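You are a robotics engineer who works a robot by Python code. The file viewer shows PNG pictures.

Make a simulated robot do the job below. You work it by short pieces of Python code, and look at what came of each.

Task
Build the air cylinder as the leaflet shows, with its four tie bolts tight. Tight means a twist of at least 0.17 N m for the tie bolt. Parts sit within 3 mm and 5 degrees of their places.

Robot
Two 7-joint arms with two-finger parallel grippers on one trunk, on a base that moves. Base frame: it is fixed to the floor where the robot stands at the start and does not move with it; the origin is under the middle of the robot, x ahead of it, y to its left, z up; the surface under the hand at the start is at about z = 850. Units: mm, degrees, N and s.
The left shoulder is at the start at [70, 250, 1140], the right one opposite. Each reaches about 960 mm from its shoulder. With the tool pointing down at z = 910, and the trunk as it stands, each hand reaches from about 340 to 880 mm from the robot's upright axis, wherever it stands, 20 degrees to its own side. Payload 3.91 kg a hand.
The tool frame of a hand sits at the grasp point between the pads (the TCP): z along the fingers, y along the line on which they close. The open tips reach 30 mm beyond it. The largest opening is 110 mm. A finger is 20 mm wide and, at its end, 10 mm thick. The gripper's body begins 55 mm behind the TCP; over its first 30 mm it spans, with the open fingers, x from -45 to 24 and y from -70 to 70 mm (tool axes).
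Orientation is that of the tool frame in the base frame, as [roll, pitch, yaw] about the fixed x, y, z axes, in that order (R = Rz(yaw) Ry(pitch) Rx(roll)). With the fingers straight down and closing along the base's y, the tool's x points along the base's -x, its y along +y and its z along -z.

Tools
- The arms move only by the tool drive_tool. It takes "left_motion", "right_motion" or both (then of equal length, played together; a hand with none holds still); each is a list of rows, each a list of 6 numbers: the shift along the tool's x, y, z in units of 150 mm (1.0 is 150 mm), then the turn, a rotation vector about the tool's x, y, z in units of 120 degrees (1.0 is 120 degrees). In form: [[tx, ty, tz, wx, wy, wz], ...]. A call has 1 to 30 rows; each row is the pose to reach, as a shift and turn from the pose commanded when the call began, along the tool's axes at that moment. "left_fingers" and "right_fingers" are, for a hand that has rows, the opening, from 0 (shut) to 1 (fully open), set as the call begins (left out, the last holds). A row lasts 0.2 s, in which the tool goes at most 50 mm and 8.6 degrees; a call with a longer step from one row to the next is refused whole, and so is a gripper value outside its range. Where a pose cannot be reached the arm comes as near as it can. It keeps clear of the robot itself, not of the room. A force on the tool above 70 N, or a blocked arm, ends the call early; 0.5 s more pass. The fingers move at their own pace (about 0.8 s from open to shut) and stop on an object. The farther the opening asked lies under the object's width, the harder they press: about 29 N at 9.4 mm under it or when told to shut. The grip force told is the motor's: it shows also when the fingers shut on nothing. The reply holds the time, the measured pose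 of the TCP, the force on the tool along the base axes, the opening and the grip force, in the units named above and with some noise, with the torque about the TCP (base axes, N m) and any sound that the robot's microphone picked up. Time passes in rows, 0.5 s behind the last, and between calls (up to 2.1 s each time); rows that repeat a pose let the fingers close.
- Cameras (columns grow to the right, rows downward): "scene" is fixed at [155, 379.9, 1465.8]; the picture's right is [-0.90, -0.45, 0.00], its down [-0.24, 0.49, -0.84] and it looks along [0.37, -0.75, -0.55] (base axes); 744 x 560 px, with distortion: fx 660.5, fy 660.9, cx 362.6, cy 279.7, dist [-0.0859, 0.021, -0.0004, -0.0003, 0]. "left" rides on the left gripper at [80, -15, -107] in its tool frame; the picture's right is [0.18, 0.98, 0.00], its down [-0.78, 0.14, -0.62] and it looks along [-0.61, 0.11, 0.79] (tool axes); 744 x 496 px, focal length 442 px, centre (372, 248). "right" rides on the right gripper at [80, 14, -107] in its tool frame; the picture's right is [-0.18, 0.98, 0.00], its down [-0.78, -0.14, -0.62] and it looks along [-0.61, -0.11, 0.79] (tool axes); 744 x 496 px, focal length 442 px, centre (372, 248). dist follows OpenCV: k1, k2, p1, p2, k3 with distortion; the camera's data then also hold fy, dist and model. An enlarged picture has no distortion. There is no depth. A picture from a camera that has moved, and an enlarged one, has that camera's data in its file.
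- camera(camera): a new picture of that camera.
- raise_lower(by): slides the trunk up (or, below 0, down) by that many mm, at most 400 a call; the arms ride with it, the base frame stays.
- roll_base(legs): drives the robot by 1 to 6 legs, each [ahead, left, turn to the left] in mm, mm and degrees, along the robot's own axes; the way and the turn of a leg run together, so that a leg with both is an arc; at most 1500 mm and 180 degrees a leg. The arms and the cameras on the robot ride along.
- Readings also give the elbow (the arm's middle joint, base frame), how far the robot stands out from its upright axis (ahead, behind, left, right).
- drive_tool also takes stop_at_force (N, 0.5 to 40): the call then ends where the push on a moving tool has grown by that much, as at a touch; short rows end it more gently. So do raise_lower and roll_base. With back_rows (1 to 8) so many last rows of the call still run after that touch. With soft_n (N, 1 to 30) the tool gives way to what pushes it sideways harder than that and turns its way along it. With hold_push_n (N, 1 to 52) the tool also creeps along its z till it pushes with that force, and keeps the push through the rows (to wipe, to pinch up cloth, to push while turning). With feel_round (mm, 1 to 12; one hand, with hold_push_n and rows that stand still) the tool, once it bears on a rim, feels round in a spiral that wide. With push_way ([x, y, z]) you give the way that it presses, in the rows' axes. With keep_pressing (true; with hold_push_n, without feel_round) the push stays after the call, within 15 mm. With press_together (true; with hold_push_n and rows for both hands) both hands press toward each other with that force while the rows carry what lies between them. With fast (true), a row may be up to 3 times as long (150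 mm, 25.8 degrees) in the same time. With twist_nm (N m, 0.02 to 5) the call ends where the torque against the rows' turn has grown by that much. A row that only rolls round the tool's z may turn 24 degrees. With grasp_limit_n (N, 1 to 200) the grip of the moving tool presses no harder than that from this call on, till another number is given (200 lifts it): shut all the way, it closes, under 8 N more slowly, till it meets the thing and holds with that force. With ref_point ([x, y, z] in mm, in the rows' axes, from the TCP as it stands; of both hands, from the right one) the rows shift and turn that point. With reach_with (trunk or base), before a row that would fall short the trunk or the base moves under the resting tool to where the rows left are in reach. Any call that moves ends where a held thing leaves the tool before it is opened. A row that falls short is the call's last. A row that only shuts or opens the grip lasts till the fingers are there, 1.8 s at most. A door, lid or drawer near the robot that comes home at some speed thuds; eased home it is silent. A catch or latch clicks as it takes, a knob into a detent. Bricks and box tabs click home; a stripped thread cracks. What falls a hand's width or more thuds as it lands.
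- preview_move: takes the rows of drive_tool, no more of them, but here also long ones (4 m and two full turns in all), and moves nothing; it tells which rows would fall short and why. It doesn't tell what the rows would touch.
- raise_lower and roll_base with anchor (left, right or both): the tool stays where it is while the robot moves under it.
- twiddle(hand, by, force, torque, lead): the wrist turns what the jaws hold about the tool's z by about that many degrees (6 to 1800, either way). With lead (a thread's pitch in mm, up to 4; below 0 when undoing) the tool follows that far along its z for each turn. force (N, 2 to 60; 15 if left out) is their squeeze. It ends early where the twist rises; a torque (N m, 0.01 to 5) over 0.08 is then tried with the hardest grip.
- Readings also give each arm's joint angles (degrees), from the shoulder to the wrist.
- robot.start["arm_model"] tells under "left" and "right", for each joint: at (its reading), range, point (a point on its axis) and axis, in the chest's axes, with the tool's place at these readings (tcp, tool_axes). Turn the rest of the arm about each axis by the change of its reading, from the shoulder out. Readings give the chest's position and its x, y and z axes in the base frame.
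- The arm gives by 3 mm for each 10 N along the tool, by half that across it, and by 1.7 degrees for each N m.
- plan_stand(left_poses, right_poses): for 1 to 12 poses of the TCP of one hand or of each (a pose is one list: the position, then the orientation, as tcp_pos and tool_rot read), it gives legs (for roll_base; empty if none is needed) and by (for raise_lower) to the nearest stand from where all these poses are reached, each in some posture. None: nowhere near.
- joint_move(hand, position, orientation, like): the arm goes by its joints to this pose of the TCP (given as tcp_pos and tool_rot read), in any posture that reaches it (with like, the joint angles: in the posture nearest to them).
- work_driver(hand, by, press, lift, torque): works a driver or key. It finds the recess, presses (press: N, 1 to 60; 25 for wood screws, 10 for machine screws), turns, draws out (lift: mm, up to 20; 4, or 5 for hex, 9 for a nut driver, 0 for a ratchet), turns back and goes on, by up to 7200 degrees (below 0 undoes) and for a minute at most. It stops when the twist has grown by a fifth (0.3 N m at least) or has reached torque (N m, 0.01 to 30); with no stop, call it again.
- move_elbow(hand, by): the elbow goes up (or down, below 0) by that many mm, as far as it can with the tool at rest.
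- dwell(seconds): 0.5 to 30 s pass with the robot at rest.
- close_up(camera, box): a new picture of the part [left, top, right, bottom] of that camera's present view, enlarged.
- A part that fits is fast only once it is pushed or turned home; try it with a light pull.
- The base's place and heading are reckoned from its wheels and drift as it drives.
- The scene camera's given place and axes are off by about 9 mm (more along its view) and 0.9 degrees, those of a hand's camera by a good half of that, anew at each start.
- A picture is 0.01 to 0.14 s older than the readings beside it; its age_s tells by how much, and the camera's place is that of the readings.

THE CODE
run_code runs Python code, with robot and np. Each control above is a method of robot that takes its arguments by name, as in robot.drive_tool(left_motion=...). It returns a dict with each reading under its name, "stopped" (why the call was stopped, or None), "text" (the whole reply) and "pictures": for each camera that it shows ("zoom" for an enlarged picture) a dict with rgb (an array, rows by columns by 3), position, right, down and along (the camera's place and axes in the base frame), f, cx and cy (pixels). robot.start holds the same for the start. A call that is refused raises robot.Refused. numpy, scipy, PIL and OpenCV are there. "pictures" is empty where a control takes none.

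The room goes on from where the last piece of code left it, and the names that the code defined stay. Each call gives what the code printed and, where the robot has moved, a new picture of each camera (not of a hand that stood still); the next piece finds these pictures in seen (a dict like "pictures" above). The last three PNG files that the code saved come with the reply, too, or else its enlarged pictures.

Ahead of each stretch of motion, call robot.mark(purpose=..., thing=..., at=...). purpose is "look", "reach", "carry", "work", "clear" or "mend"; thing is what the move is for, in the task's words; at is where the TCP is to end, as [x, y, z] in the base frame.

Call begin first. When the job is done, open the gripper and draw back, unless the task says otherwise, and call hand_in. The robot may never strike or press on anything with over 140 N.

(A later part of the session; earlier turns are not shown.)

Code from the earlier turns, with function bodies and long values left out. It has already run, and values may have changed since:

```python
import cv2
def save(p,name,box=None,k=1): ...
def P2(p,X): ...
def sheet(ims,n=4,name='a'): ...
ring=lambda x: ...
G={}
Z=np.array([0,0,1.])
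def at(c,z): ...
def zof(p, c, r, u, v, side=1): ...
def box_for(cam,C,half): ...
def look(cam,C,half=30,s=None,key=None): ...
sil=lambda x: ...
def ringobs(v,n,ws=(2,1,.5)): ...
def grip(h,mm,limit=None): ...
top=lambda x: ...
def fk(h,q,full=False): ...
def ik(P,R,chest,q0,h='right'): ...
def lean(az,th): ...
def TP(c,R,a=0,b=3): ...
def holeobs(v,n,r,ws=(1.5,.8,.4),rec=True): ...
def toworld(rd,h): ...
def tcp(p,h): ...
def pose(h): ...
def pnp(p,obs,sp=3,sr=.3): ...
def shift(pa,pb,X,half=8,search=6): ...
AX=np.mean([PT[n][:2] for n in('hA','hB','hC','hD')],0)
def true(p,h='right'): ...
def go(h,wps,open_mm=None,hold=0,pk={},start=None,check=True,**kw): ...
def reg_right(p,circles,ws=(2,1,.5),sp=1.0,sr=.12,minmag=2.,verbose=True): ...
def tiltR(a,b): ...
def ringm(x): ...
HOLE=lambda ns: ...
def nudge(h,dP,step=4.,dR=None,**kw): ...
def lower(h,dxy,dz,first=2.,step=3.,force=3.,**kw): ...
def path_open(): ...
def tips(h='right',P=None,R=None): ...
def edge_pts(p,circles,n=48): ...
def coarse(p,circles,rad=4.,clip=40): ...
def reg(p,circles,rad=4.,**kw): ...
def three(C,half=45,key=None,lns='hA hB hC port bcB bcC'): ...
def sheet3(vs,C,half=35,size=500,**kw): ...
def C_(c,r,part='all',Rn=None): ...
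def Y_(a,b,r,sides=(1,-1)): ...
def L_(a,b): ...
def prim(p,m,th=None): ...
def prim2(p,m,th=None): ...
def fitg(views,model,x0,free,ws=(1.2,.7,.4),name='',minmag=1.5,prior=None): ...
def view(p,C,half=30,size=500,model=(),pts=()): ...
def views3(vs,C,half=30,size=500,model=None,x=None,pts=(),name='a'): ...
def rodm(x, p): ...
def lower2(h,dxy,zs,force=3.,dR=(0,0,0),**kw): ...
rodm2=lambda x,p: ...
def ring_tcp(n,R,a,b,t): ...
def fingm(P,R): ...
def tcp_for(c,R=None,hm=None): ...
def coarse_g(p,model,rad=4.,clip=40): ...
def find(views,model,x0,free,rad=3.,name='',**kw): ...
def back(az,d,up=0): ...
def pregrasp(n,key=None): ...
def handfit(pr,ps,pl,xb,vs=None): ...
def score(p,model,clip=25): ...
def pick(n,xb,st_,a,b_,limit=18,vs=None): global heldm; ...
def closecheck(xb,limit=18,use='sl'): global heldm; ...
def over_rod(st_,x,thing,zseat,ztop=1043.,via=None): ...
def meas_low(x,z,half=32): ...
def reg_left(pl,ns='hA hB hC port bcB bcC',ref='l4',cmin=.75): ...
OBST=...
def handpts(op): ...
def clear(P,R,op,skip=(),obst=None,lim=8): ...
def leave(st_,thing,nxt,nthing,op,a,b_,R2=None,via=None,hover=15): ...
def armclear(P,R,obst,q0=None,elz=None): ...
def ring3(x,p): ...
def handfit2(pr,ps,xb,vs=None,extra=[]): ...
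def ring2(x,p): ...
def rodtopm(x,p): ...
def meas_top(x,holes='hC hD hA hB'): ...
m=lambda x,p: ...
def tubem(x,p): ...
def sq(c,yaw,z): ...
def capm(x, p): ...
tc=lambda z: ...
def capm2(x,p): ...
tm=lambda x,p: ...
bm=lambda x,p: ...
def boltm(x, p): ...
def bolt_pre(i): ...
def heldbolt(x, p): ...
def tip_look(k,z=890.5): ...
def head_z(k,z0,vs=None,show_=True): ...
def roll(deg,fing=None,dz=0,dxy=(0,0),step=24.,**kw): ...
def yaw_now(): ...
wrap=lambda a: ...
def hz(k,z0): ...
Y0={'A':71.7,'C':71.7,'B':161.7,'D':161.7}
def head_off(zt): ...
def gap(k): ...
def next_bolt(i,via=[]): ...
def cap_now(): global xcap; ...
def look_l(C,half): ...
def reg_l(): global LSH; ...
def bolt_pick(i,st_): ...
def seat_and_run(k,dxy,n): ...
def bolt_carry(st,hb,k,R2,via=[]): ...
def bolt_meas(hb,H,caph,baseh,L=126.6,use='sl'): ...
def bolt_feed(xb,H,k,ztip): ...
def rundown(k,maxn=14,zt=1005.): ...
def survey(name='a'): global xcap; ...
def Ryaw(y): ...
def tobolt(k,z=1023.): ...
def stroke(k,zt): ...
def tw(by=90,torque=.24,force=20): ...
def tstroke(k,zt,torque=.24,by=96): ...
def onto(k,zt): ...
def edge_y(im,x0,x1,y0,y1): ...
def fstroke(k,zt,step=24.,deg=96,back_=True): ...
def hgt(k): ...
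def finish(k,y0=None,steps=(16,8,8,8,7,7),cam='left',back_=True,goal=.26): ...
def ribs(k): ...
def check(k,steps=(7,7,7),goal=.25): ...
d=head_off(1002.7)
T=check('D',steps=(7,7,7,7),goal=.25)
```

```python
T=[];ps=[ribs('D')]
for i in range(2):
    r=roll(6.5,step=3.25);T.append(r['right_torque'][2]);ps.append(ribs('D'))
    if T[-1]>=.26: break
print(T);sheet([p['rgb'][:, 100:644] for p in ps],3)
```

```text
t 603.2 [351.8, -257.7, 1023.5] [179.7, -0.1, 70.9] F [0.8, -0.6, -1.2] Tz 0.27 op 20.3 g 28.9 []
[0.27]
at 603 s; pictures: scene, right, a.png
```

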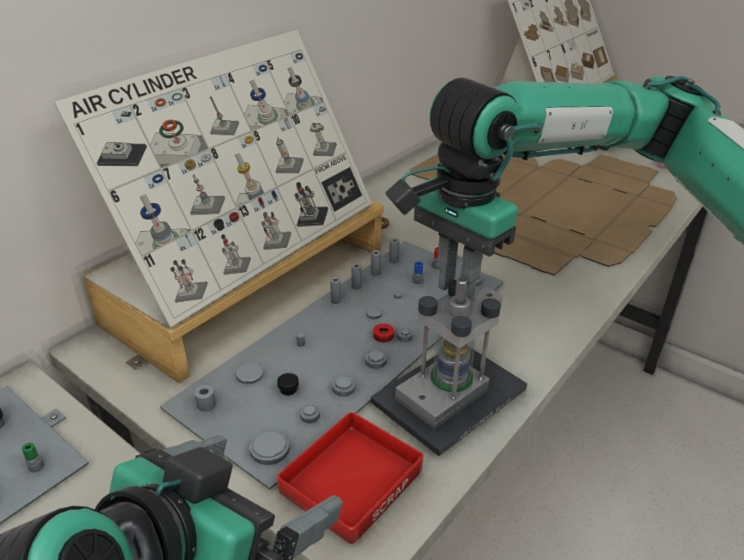

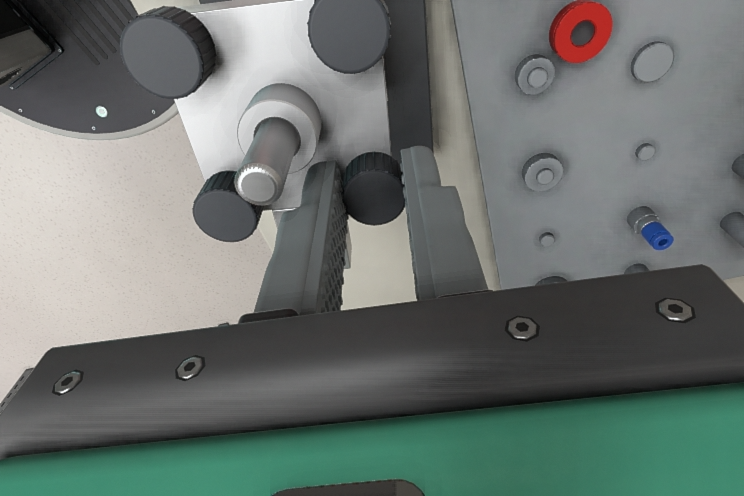

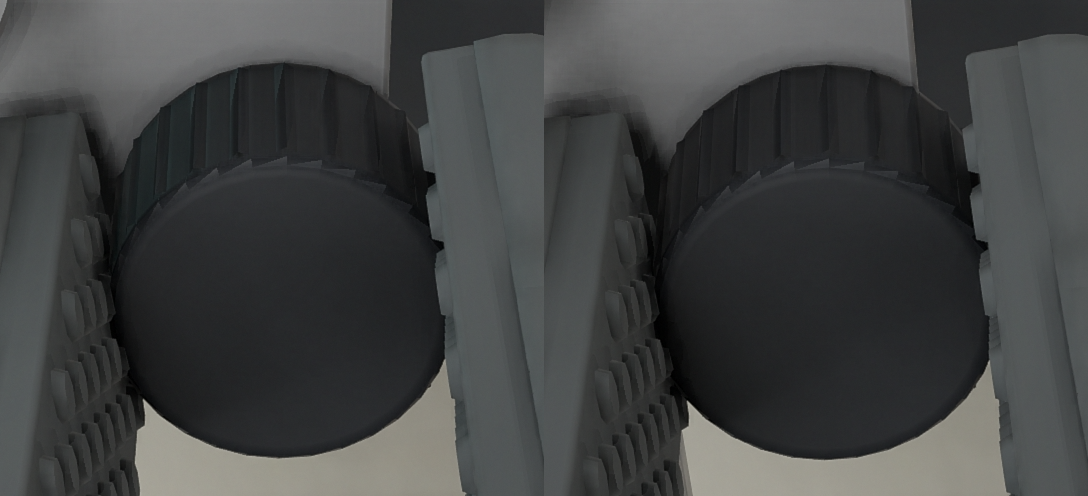

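```python
for k in ['bolt1','bolt2','bolt3','bolt4']:
    OBST[k]=(OBST[k][0],8.,893.)
for k in ['tube','cap']: OBST.pop(k,None)
xr=np.array(list(G['red'])+[0,0])
ps=look('scene',xr[:3],30,s=6)
xr=fitg([ps],ring2,xr,[0,1],name='red collar')
Rr=Ryaw(50.)
print(clear(at(xr,885.8),Rr,44,skip=('red',),lim=12))
robot.mark(purpose='clear',thing='tie bolt',at=[351.,-258.,1023.])
r=grip('right',30)
robot.mark(purpose='reach',thing='red collar',at=[float(xr[0]+2.4),float(xr[1]),886.])
P,R=pose('right')
r=go('right',[(at(P,1052),R),(at(P+[45,-14,0],1056),Ryaw(64)),(at(xr,990),Rr),(at(xr,912),Rr)],pk=dict(blend=22))
```

```text
red collar [ 462.3  -296.29  864.68   15.22    6.75   10.99    0.      0.  ]  scene 89/90
{'disc': 7.7, 'postr': 8.1}
t 603.8 stop: None | right [350.8, -257.6, 1023.2] [179.7, -0.1, 70.2] F [0.0, 0.5, -0.1] T [-0.01, 0.0, 0.01] open 30.1 grip 0.2 q [97.9, 56.8, -81.9, 119.1, -79.4, 100.5, -6.6]
   > right joints allow a turn about the tool's z of: [180.0, -160.0]
t 606.1 stop: None | right [463.9, -298.1, 912.5] [-179.7, 0.1, 50.3] F [-0.3, 0.3, 0.6] T [-0.01, -0.01, 0.02] open 30.1 grip 0.0 q [89.4, 52.4, -89.3, 99.4, -90.1, 90.2, -3.3]
   > right joints allow a turn about the tool's z of: [170.0, -160.0]
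   rows 9 moved-asked [-0.8  -1.61  0.5 ] rot err [0.12 0.29 0.3 ]
at 606 s; pictures: scene, right, 1048_zoom.png
```

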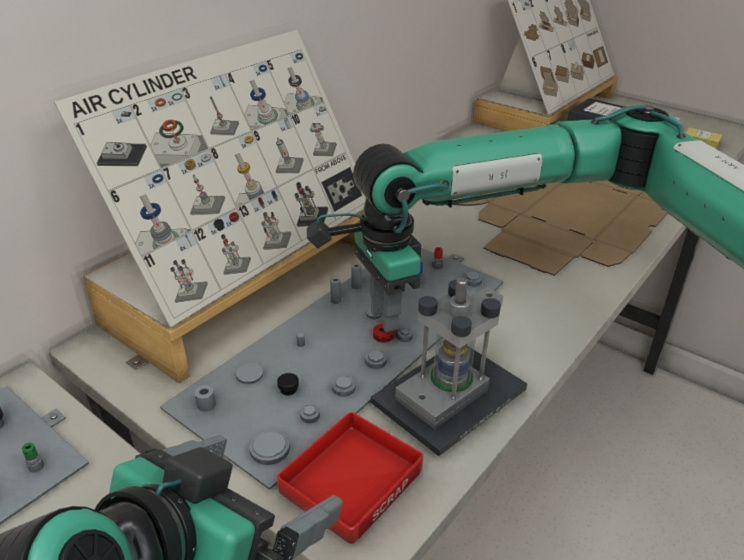

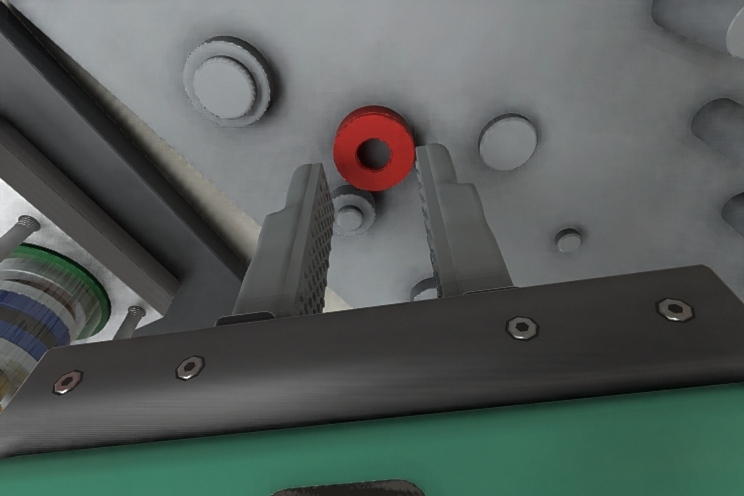

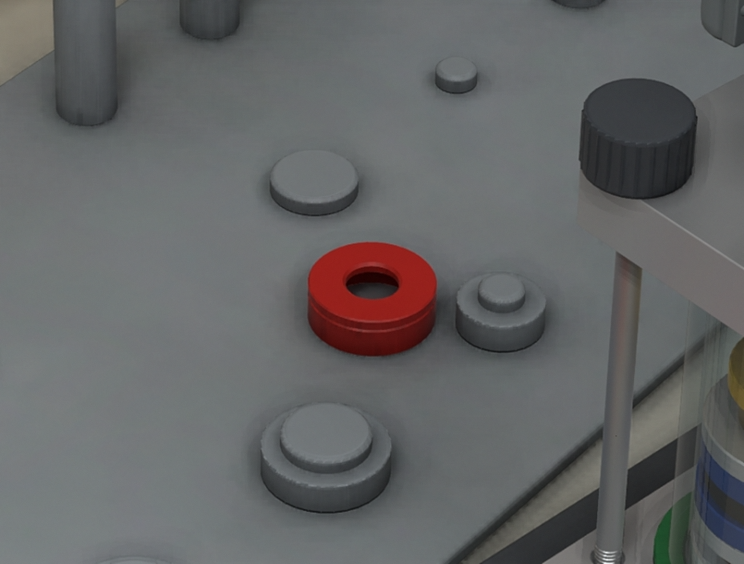

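```python
pr=look('right',xr[:3],24);ps=look('scene',xr[:3]+[0,0,10],40,s=6)
Pt,Rt=handfit2(pr,ps,xr)
save(pr['rgb'],'b')
print('offset',xr[:2]-Pt[:2],Pt[2])
```

```text
right reg [-1.08  0.27 -2.62 -0.    0.   -0.  ] n 46 inl 1.0
tips [1.91]  scene 26/40
hand [ 461.11 -297.04  911.79] reading [ 461.5 -297.9  912.5]
offset [1.19 0.75] 911.7899441896969
at 606 s; pictures: a.png, b.png
```

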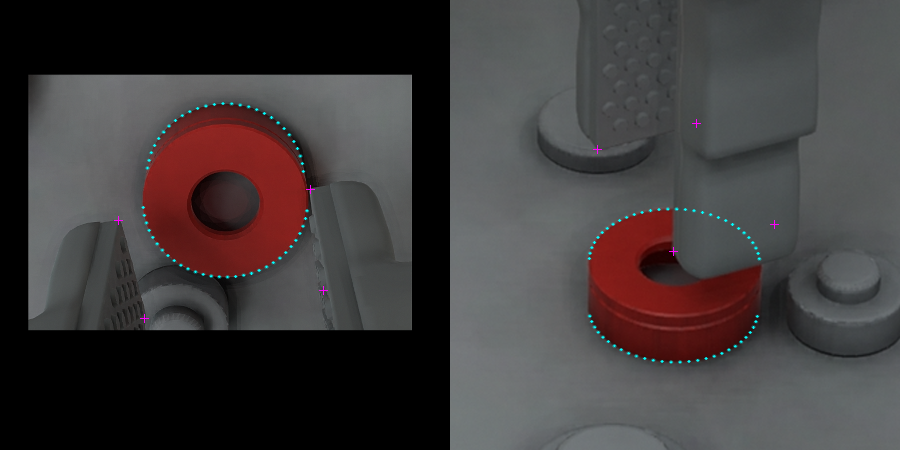

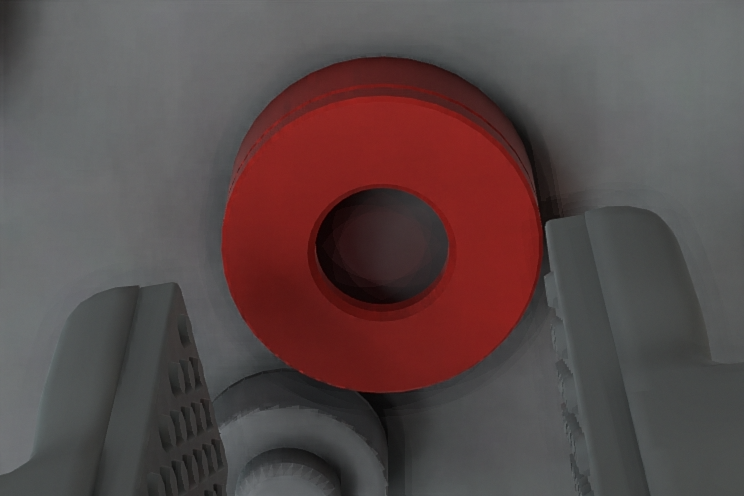

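```python
P,R=pose('right');d=at(xr,886.6)-Pt
r=go('right',[(P+[d[0],d[1],-6],R),(P+d,R)],open_mm=43,pk=dict(acc=7,blend=4),stop_at_force=6.)
r=grip('right',0,22)
pr=look('right',xr[:3],24);ps=look('scene',xr[:3]+[0,0,10],40,s=6)
Pt,Rt=handfit2(pr,ps,xr)
print('offset',xr[:3]-Pt)
```

```text
t 607.5 stop: None | right [464.8, -295.3, 887.1] [-179.6, 0.1, 50.3] F [-0.3, 0.3, -0.4] T [-0.01, -0.01, -0.01] open 43.4 grip 0.0 q [87.2, 52.0, -90.0, 99.0, -91.8, 88.0, -3.2]
   > right joints allow a turn about the tool's z of: [170.0, -160.0]
   rows 4 moved-asked [-0.29  2.05 -0.21] rot err [ 0.06  0.08 -0.  ]
t 608.5 stop: None | right [465.1, -295.5, 887.2] [-179.5, 0.1, 50.3] F [0.4, 0.7, 0.2] T [0.0, -0.01, 0.04] open 30.2 grip 20.4 q [87.2, 51.9, -90.0, 98.8, -91.7, 88.1, -3.3]
   > right joints allow a turn about the tool's z of: [170.0, -160.0]
right reg [-0.42 -0.98 -2.93 -0.    0.   -0.  ] n 45 inl 0.98
tips [2.09]  scene 26/31
hand [ 463.22 -295.48  886.36] reading [ 462.7 -295.3  887.2]
offset [ -0.92  -0.81 -21.68]
at 608 s; pictures: scene, right, a.png
```

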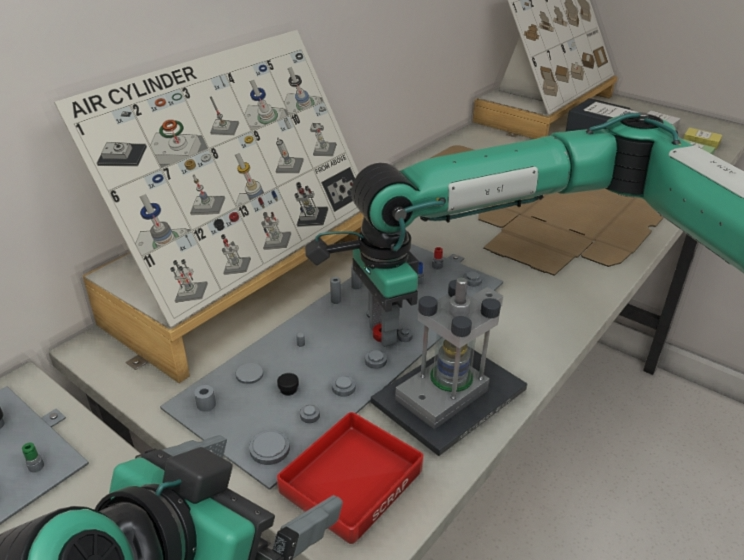

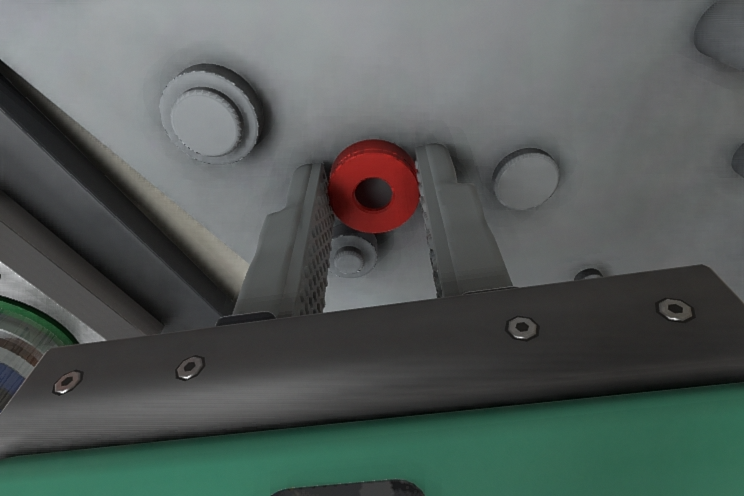

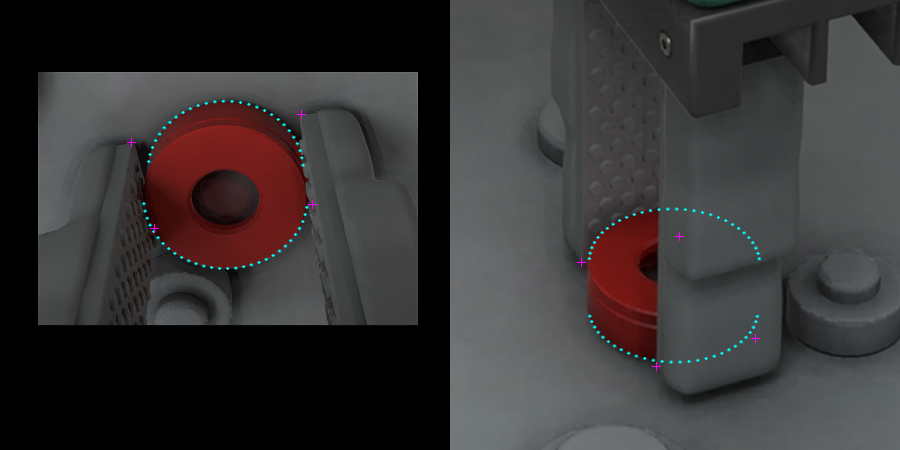

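```python
offc=Rt.T@(xr[:3]-Pt)
x,hs=survey('b');xcap=x.copy()
ps=look('scene',at(AX,1015),35,s=6);pl=look_l(at(AX,1015),35)
xrod=find([ps,pl],rodtopm,at(AX,1034),[0,1,2],rad=2,name='rod top')
bm=lambda x,p:[C_(x[:3]-Z*.3,x[3],'near' ),Y_(x[:3]-Z*1.5,x[:3]-Z*10,x[3])] if p['cam']=='left' else [Y_(x[:3]-Z*1.5,x[:3]-Z*12,x[3]),C_(x[:3],6.7,'near')]
xboss=find([ps,pl],bm,list(at(AX,1004.9))+[12.],[0,1,2,3],rad=2,name='boss')
sheet([view(p,at(AX,1015),28,700,rodtopm(xrod,p)+bm(xboss,p)) for p in(ps,pl)],2)
```

```text
left shift [ 5.56 -9.79]
cap [ 333.15 -225.87  988.63   66.96    3.76   54.1     4.4    34.      0.48    0.23   11.96   19.71]  scene 149/200 left 115/144
head A [ 366.85 -210.52 1002.75]  scene 62/62 left 50/51
head B [ 318.53 -191.55 1002.87]  scene 61/62 left 46/51
head C [ 299.51 -240.21 1002.86]  scene 46/62 left 43/59
head D [ 348.15 -259.18 1002.9 ]  scene 22/52 left 41/49
rod top [ 333.06 -225.9  1034.32]  scene 14/31 left 57/58
boss [ 333.12 -225.35 1004.7    11.92]  scene 58/59 left 39/49
at 608 s; pictures: b.png, a.png
```

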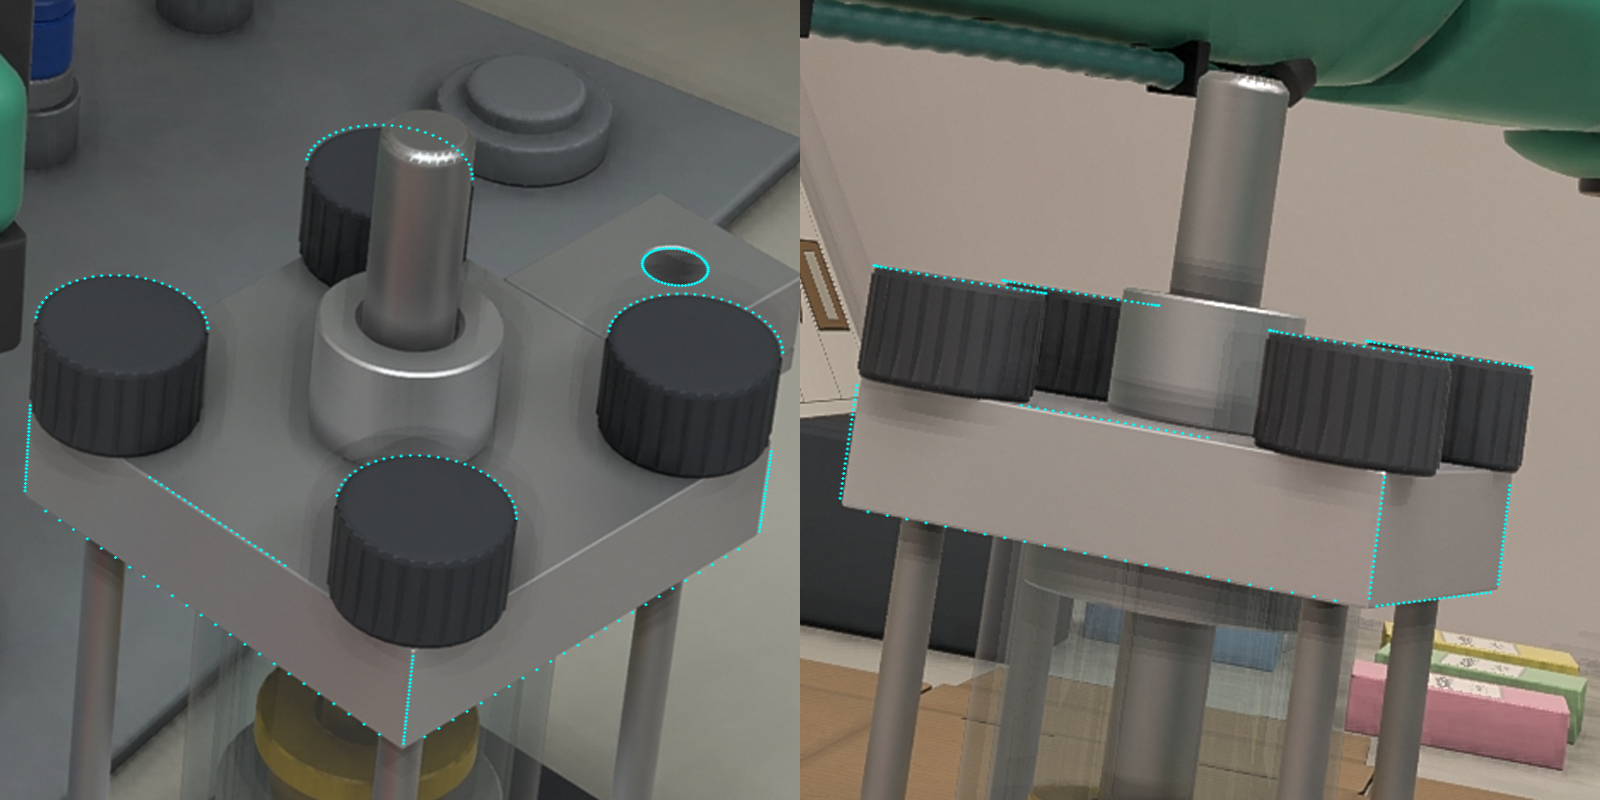

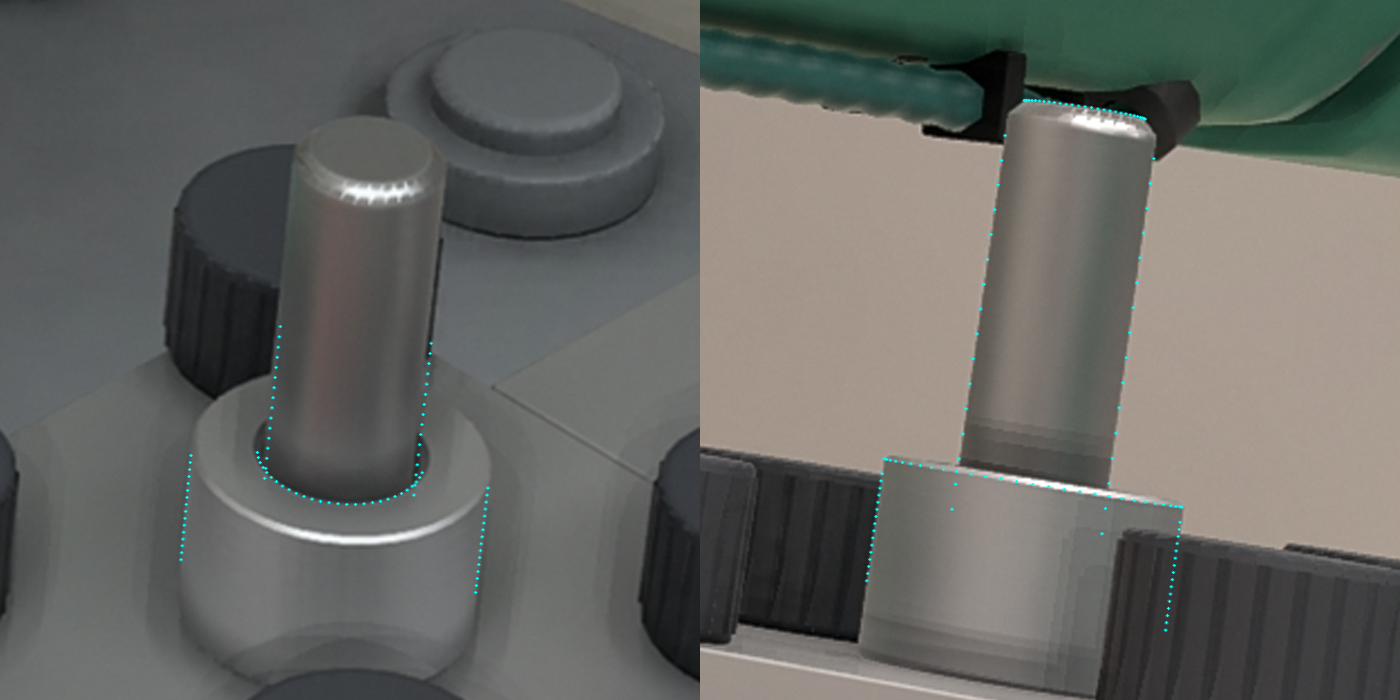

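```python
RC=Ryaw(67.5)
rod=np.array([333.1,-225.6,1034.3])
tgt=at(rod,1034.3+4+11)-RC@offc
robot.mark(purpose='carry',thing='red collar',at=[float(tgt[0]+2.4),float(tgt[1]),1030.])
P,R=pose('right')
r=go('right',[(at(P,900),R),(at(P,1020),Ryaw(55)),(at(tgt+[50,-25,0],1088),RC),(at(tgt,1088),RC),(tgt,RC)],pk=dict(blend=22))
def overrod(xg,model=ring2,half=30):
    C=xg[:3]-Z*8
    pr=look('right',C,half);ps=look('scene',C,half+6,s=6);pl=look_l(C,half+6)
    x=find([ps,pl],model,xg,[0,1,2],rad=3,name='part')
    return pr,ps,pl,x
P,R=pose('right');xg=xr.copy();xg[:3]=P+R@offc
pr,ps,pl,xg=overrod(xg,ring3)
xrod=find([ps,pl],rodtopm,rod,[0,2],rad=1.5,name='rod')
sheet([view(p,xg[:3]-Z*10,28,600,(ring3(xg,p)+rodtopm(xrod,p)) if p is not pr else ()) for p in(pr,ps,pl)],3)
```

```text
t 610.7 stop: None | right [335.4, -224.3, 1072.3] [179.8, 0.0, 67.3] F [-0.2, 0.0, -0.3] T [0.01, 0.0, -0.02] open 30.2 grip 19.8 q [102.9, 52.0, -79.7, 118.9, -73.2, 103.8, 2.3]
   > right joints allow a turn about the tool's z of: [170.0, -170.0]
   rows 10 moved-asked [-0.55  0.42  1.32] rot err [-0.08 -0.18 -0.2 ]
part [ 332.61 -224.6  1050.89   15.22    6.75   10.99    0.      0.  ]  scene 39/42 left 43/54
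rod [ 332.85 -225.6  1034.25]  scene 16/29 left 58/59
at 611 s; pictures: scene, right, a.png
```

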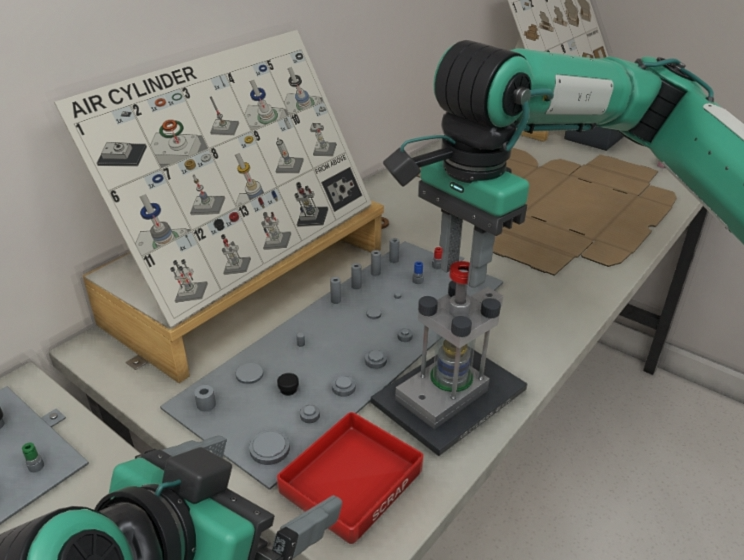

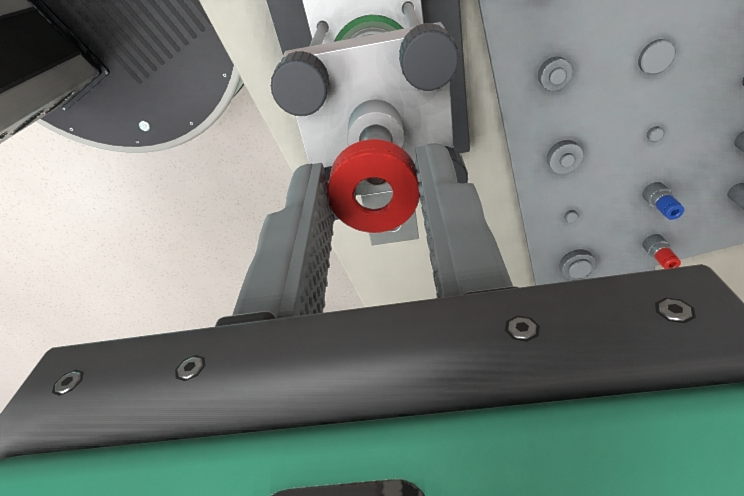

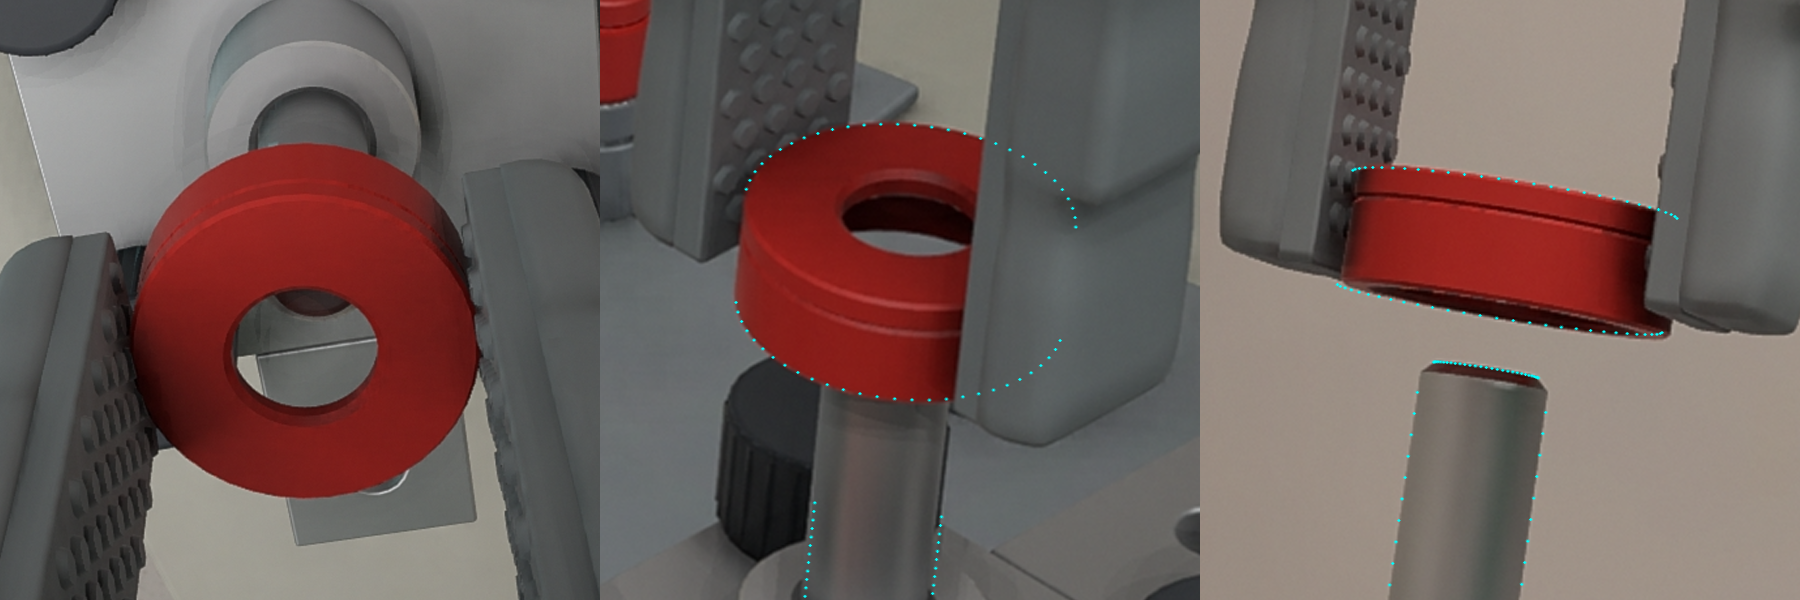

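```python
r=lower2('right',[0.35,-0.9],[4,9,13,16,21,26,31,34,37,40,43,45],force=6.,soft_n=3)
P,R=pose('right');xg[:3]=P+R@offc
pr,ps,pl,xg=overrod(xg,ring3)
sheet([view(p,xg[:3]-Z*4,28,600,(ring3(xg,p)) if p is not pr else ()) for p in(pr,ps,pl)],3)
```

```text
t 613.9 stop: stopped in row 12 (right hand): the force on the tool changed by as much as was asked; the commanded pose now lies on the row's line, as far along as the tool got | right [335.9, -224.6, 1028.2] [-180.0, -0.1, 67.6] F [0.0, 0.5, -0.8] T [0.09, 0.12, 0.04] open 30.2 grip 20.2 q [98.6, 53.2, -81.3, 121.1, -77.6, 100.5, 2.0]
   > right joints allow a turn about the tool's z of: [170.0, -170.0]
   > heard: snap
   > stopped in row 12 (right hand): the force on the tool changed by as much as was asked; the commanded pose now lies on the row's line, as far along as the tool got
   moved [  0.5  -0.3 -44.1] asked [0.35, -0.9] -45
part [ 333.16 -225.46 1008.06   15.22    6.75   10.99    0.      0.  ]  scene 32/34 left 40/44
at 614 s; pictures: scene, right, a.png
```

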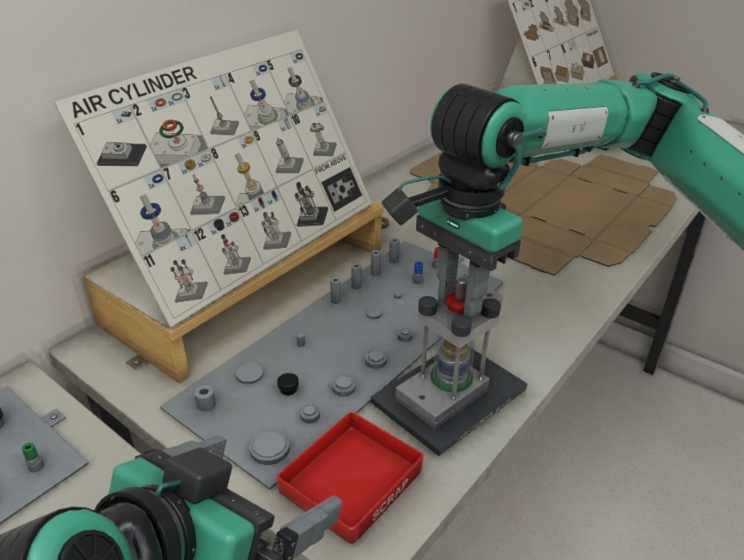

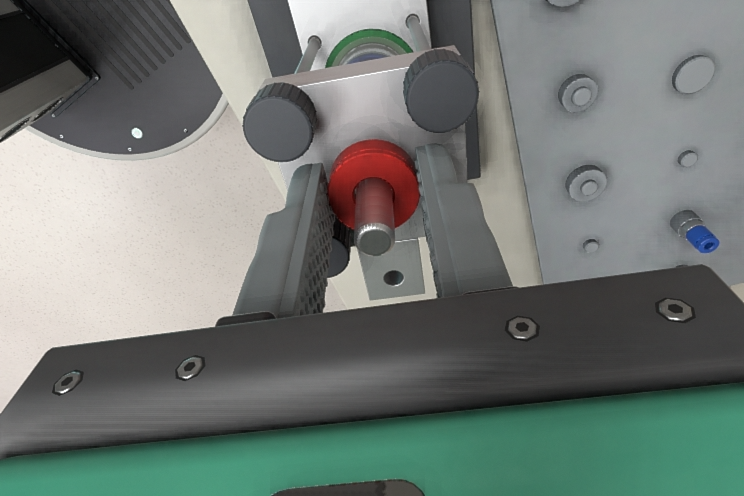

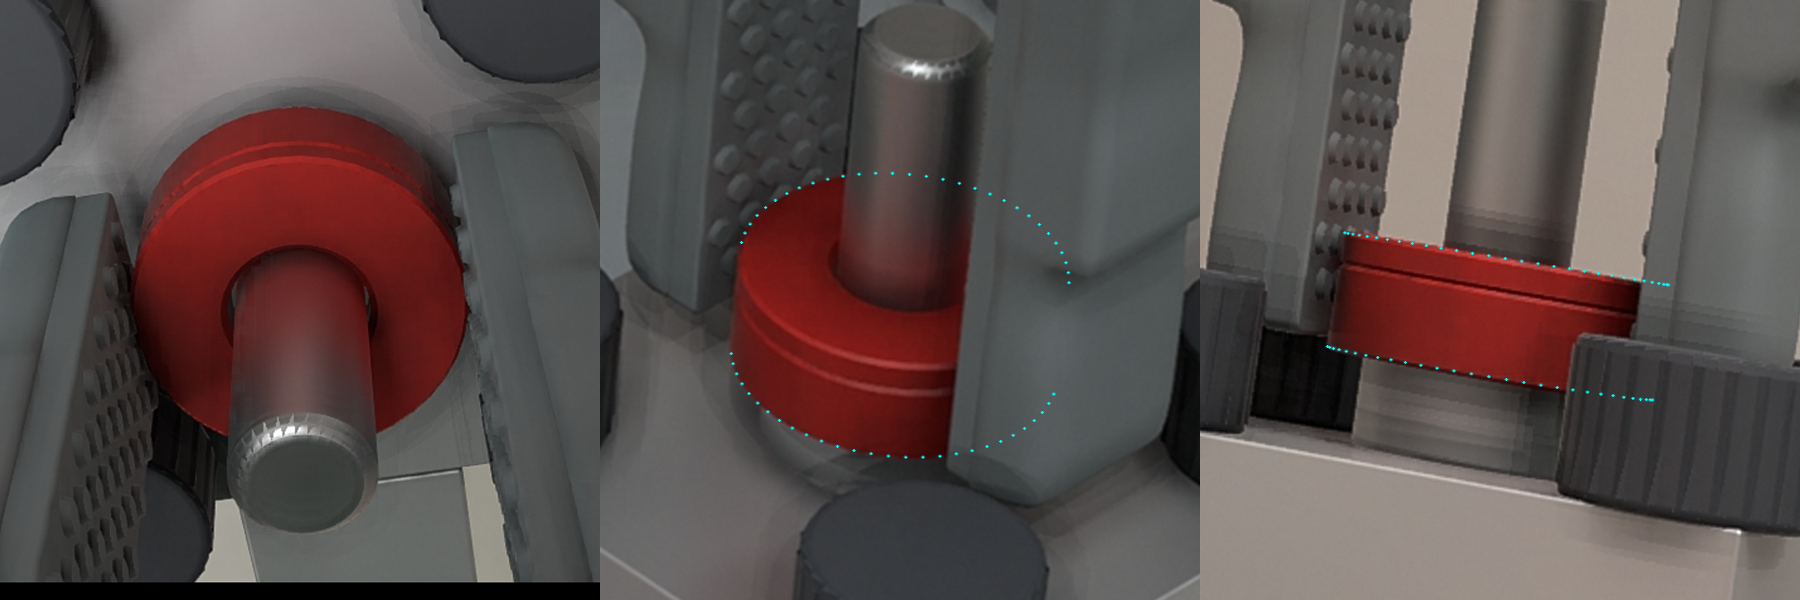

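```python
K0=np.array([523.,-136.9,874.5])
ps=look('scene',K0-Z*10,25,s=6)
try:
    pl=look_l(K0-Z*10,25)
except Exception as e: print(e);pl=ps
def knobm(x,p):
    c=x[:3];up=p['position'][2]>c[2]
    return [C_(c-Z*x[6],x[3],'far' if up else 'near'),Y_(c-Z*2.5,c-Z*(x[7]-1.5),x[3]),C_(c-Z*x[5],x[4],'near' if up else 'far')]
xk=np.array(list(K0)+[13.5,11,21.5,1.,11.])
sheet([view(p,K0-Z*10,20,800,knobm(xk,p)) for p in(ps,pl)]+[view(p,K0-Z*10,20,800) for p in(ps,pl)],2)
```

```text
at 614 s; pictures: a.png
```

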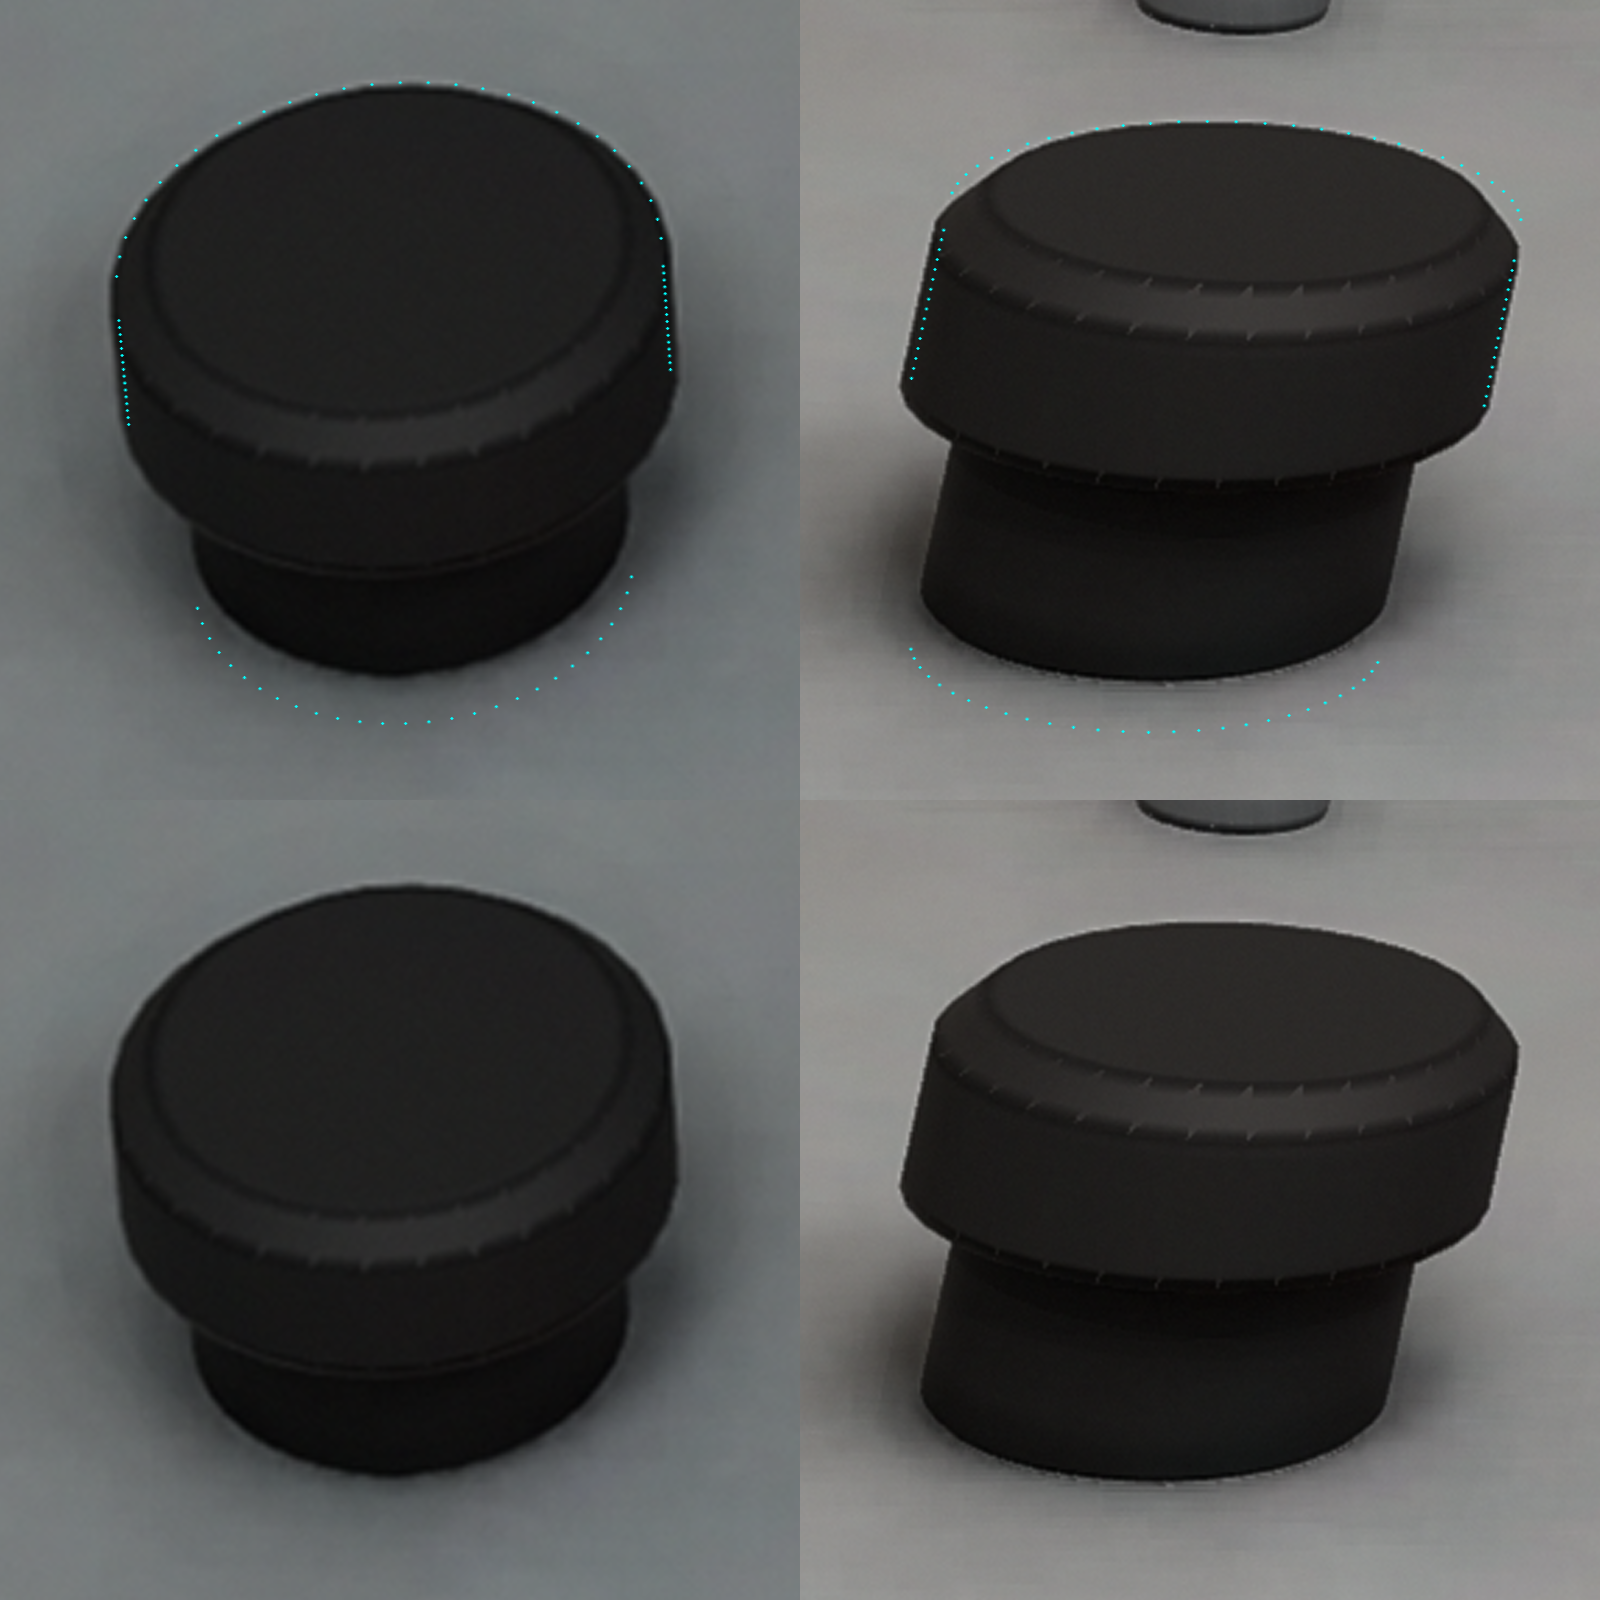

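```python
def knob2(x,p):
    b=x[:3];Rn=tiltR(x[7],x[8]);u=Rn[:,2];up=p['position'][2]>b[2]+x[5]
    m=[Y_(b+u*(x[5]-2.8),b+u*(x[5]-9),x[3]),C_(b+u*.15,x[4],'near' if p['position'][2]>b[2] else 'far',Rn)]
    if p['cam']=='right': return [C_(b+u*(x[5]-2),x[3],'far',Rn),C_(b+u*.15,x[4],'near',Rn)]
    if p['cam']=='left' or p['position'][2]<b[2]: m.append(Y_(b+u*.8,b+u*5,x[4]))
    m.append(C_(b+u*x[5],x[6],'far' if up else 'near',Rn) if p['cam']=='left' else C_(b+u*(x[5]-2),x[3],'far',Rn))
    return m
x0=np.array([523.,-136.9,855.8,13.8,11,18.8,11.8,0,0])
xk=fitg([ps,pl],knob2,x0,[0,1,2,3,4,5,6],name='free')
x1=xk.copy();v=(xk[:3]-pl['position']);x1[:3]+=v*(853.5-xk[2])/v[2]
xk2=fitg([ps,pl],knob2,x1,[0,1,3,4,5,6],name='on tray')
sheet([view(p,xk[:3]+Z*10,20,700,knob2(xk,p)) for p in(ps,pl)],2)
```

```text
free [ 523.51 -137.79  854.82   13.91   10.88   18.93   11.75    0.      0.  ]  scene 90/90 left 120/122
on tray [ 524.59 -140.99  853.5    13.98   10.99   18.92   12.28    0.      0.  ]  scene 6/21 left 121/122
at 614 s; pictures: a.png
```

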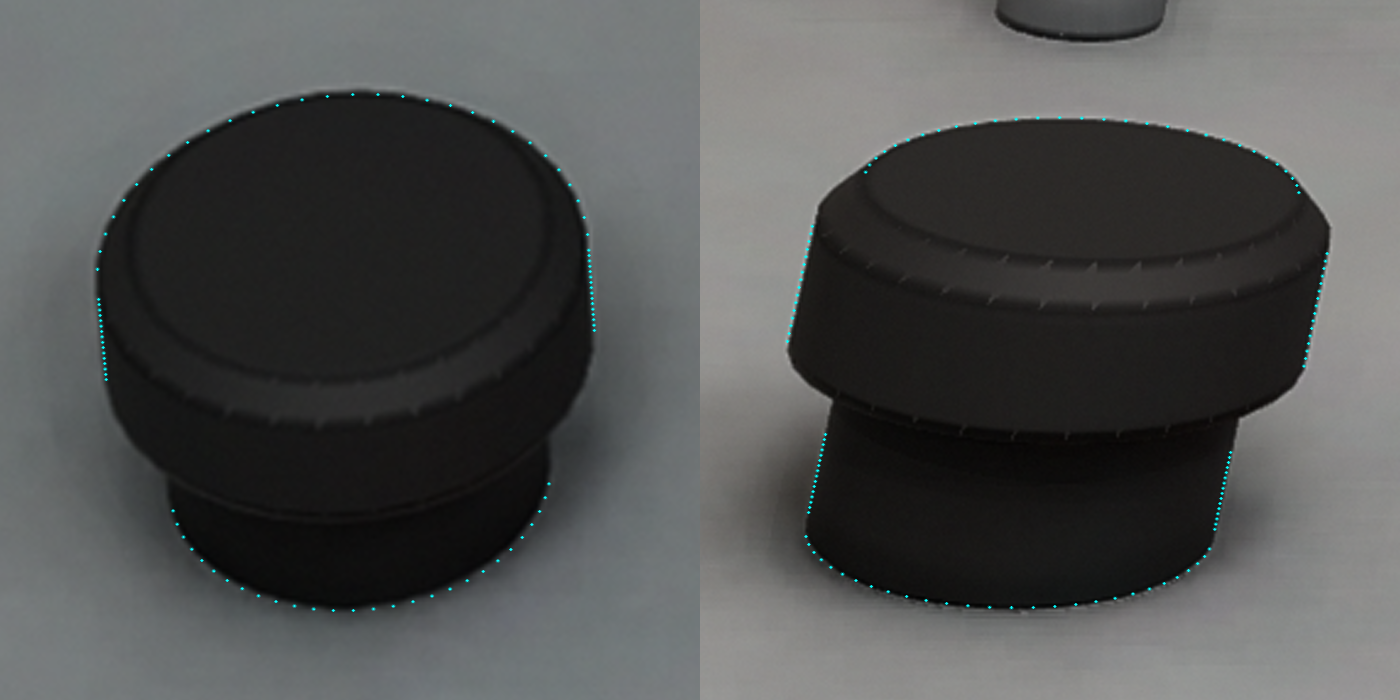

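```python
robot.mark(purpose='clear',thing='red collar',at=[335.5,-225.,1075.])
r=grip('right',40)
robot.mark(purpose='reach',thing='black knob',at=[526.,-138.,891.])
P,R=pose('right');RK=Ryaw(72.)
r=go('right',[(at(P,1086),R),(at(P+[60,28,0],1086),RK),(at(xk,975),RK),(at(xk,918),RK)],pk=dict(blend=22))
pr=look('right',xk[:3]+Z*12,24);ps=look('scene',xk[:3]+Z*20,40,s=6);pl=look_l(xk[:3]+Z*20,34)
def handfit3(pr,vs,circles,C,model=None,x=None):
    reg(pr,circles,sp=2)
    P,R=true(pr);fm=fingm(P,R);v=(C-pr['position']);v=v/v[2]
    f2=lambda x,p:fm(v*x[0],p)
    best=max(np.arange(-3,3.1,.25),key=lambda z:sum(score(p,f2([z],p)) for p in vs))
    y=fitg(vs,f2,[best],[0],name='tips',ws=(.5,.4),minmag=1);P=P+v*y[0]
    views3([pr]+vs,C+[0,0,8],36,550,model,x,pts=tips('right',P,R));print('hand',P,'reading',pose('right')[0]);return P,R
kc=[(xk[:3]+Z*16.9,13.9,'far'),(xk[:3]+Z*.15,10.9,'near')]
Pt,Rt=handfit3(pr,[ps,pl],kc,xk[:3]+Z*12,knob2,xk)
print(xk[:3]-Pt)
```

```text
t 614.5 stop: None | right [336.2, -224.9, 1029.7] [-179.9, -0.1, 67.5] F [0.8, 0.0, 0.7] T [0.03, 0.03, -0.02] open 40.6 grip 0.0 q [98.5, 53.3, -81.3, 121.0, -77.6, 100.5, 1.9]
   > right joints allow a turn about the tool's z of: [170.0, -170.0]
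t 617.2 stop: None | right [525.9, -136.9, 916.8] [179.8, 0.1, 71.9] F [0.2, 0.3, 0.1] T [-0.01, -0.01, 0.03] open 40.6 grip 0.0 q [90.8, 29.4, -91.0, 84.2, -89.7, 89.4, -17.1]
   > right joints allow a turn about the tool's z of: [190.0, -150.0]
   rows 11 moved-asked [-0.01  1.09 -1.2 ] rot err [-0.16 -0.16 -0.1 ]
right reg [-0.36 -0.44  0.66 -0.    0.   -0.  ] n 42 inl 0.98
tips [2.3]  scene 25/34 left 27/29
hand [ 523.63 -136.16  919.76] reading [ 523.5 -136.7  916.8]
[ -0.12  -1.63 -64.94]
at 617 s; pictures: scene, right, a.png
```

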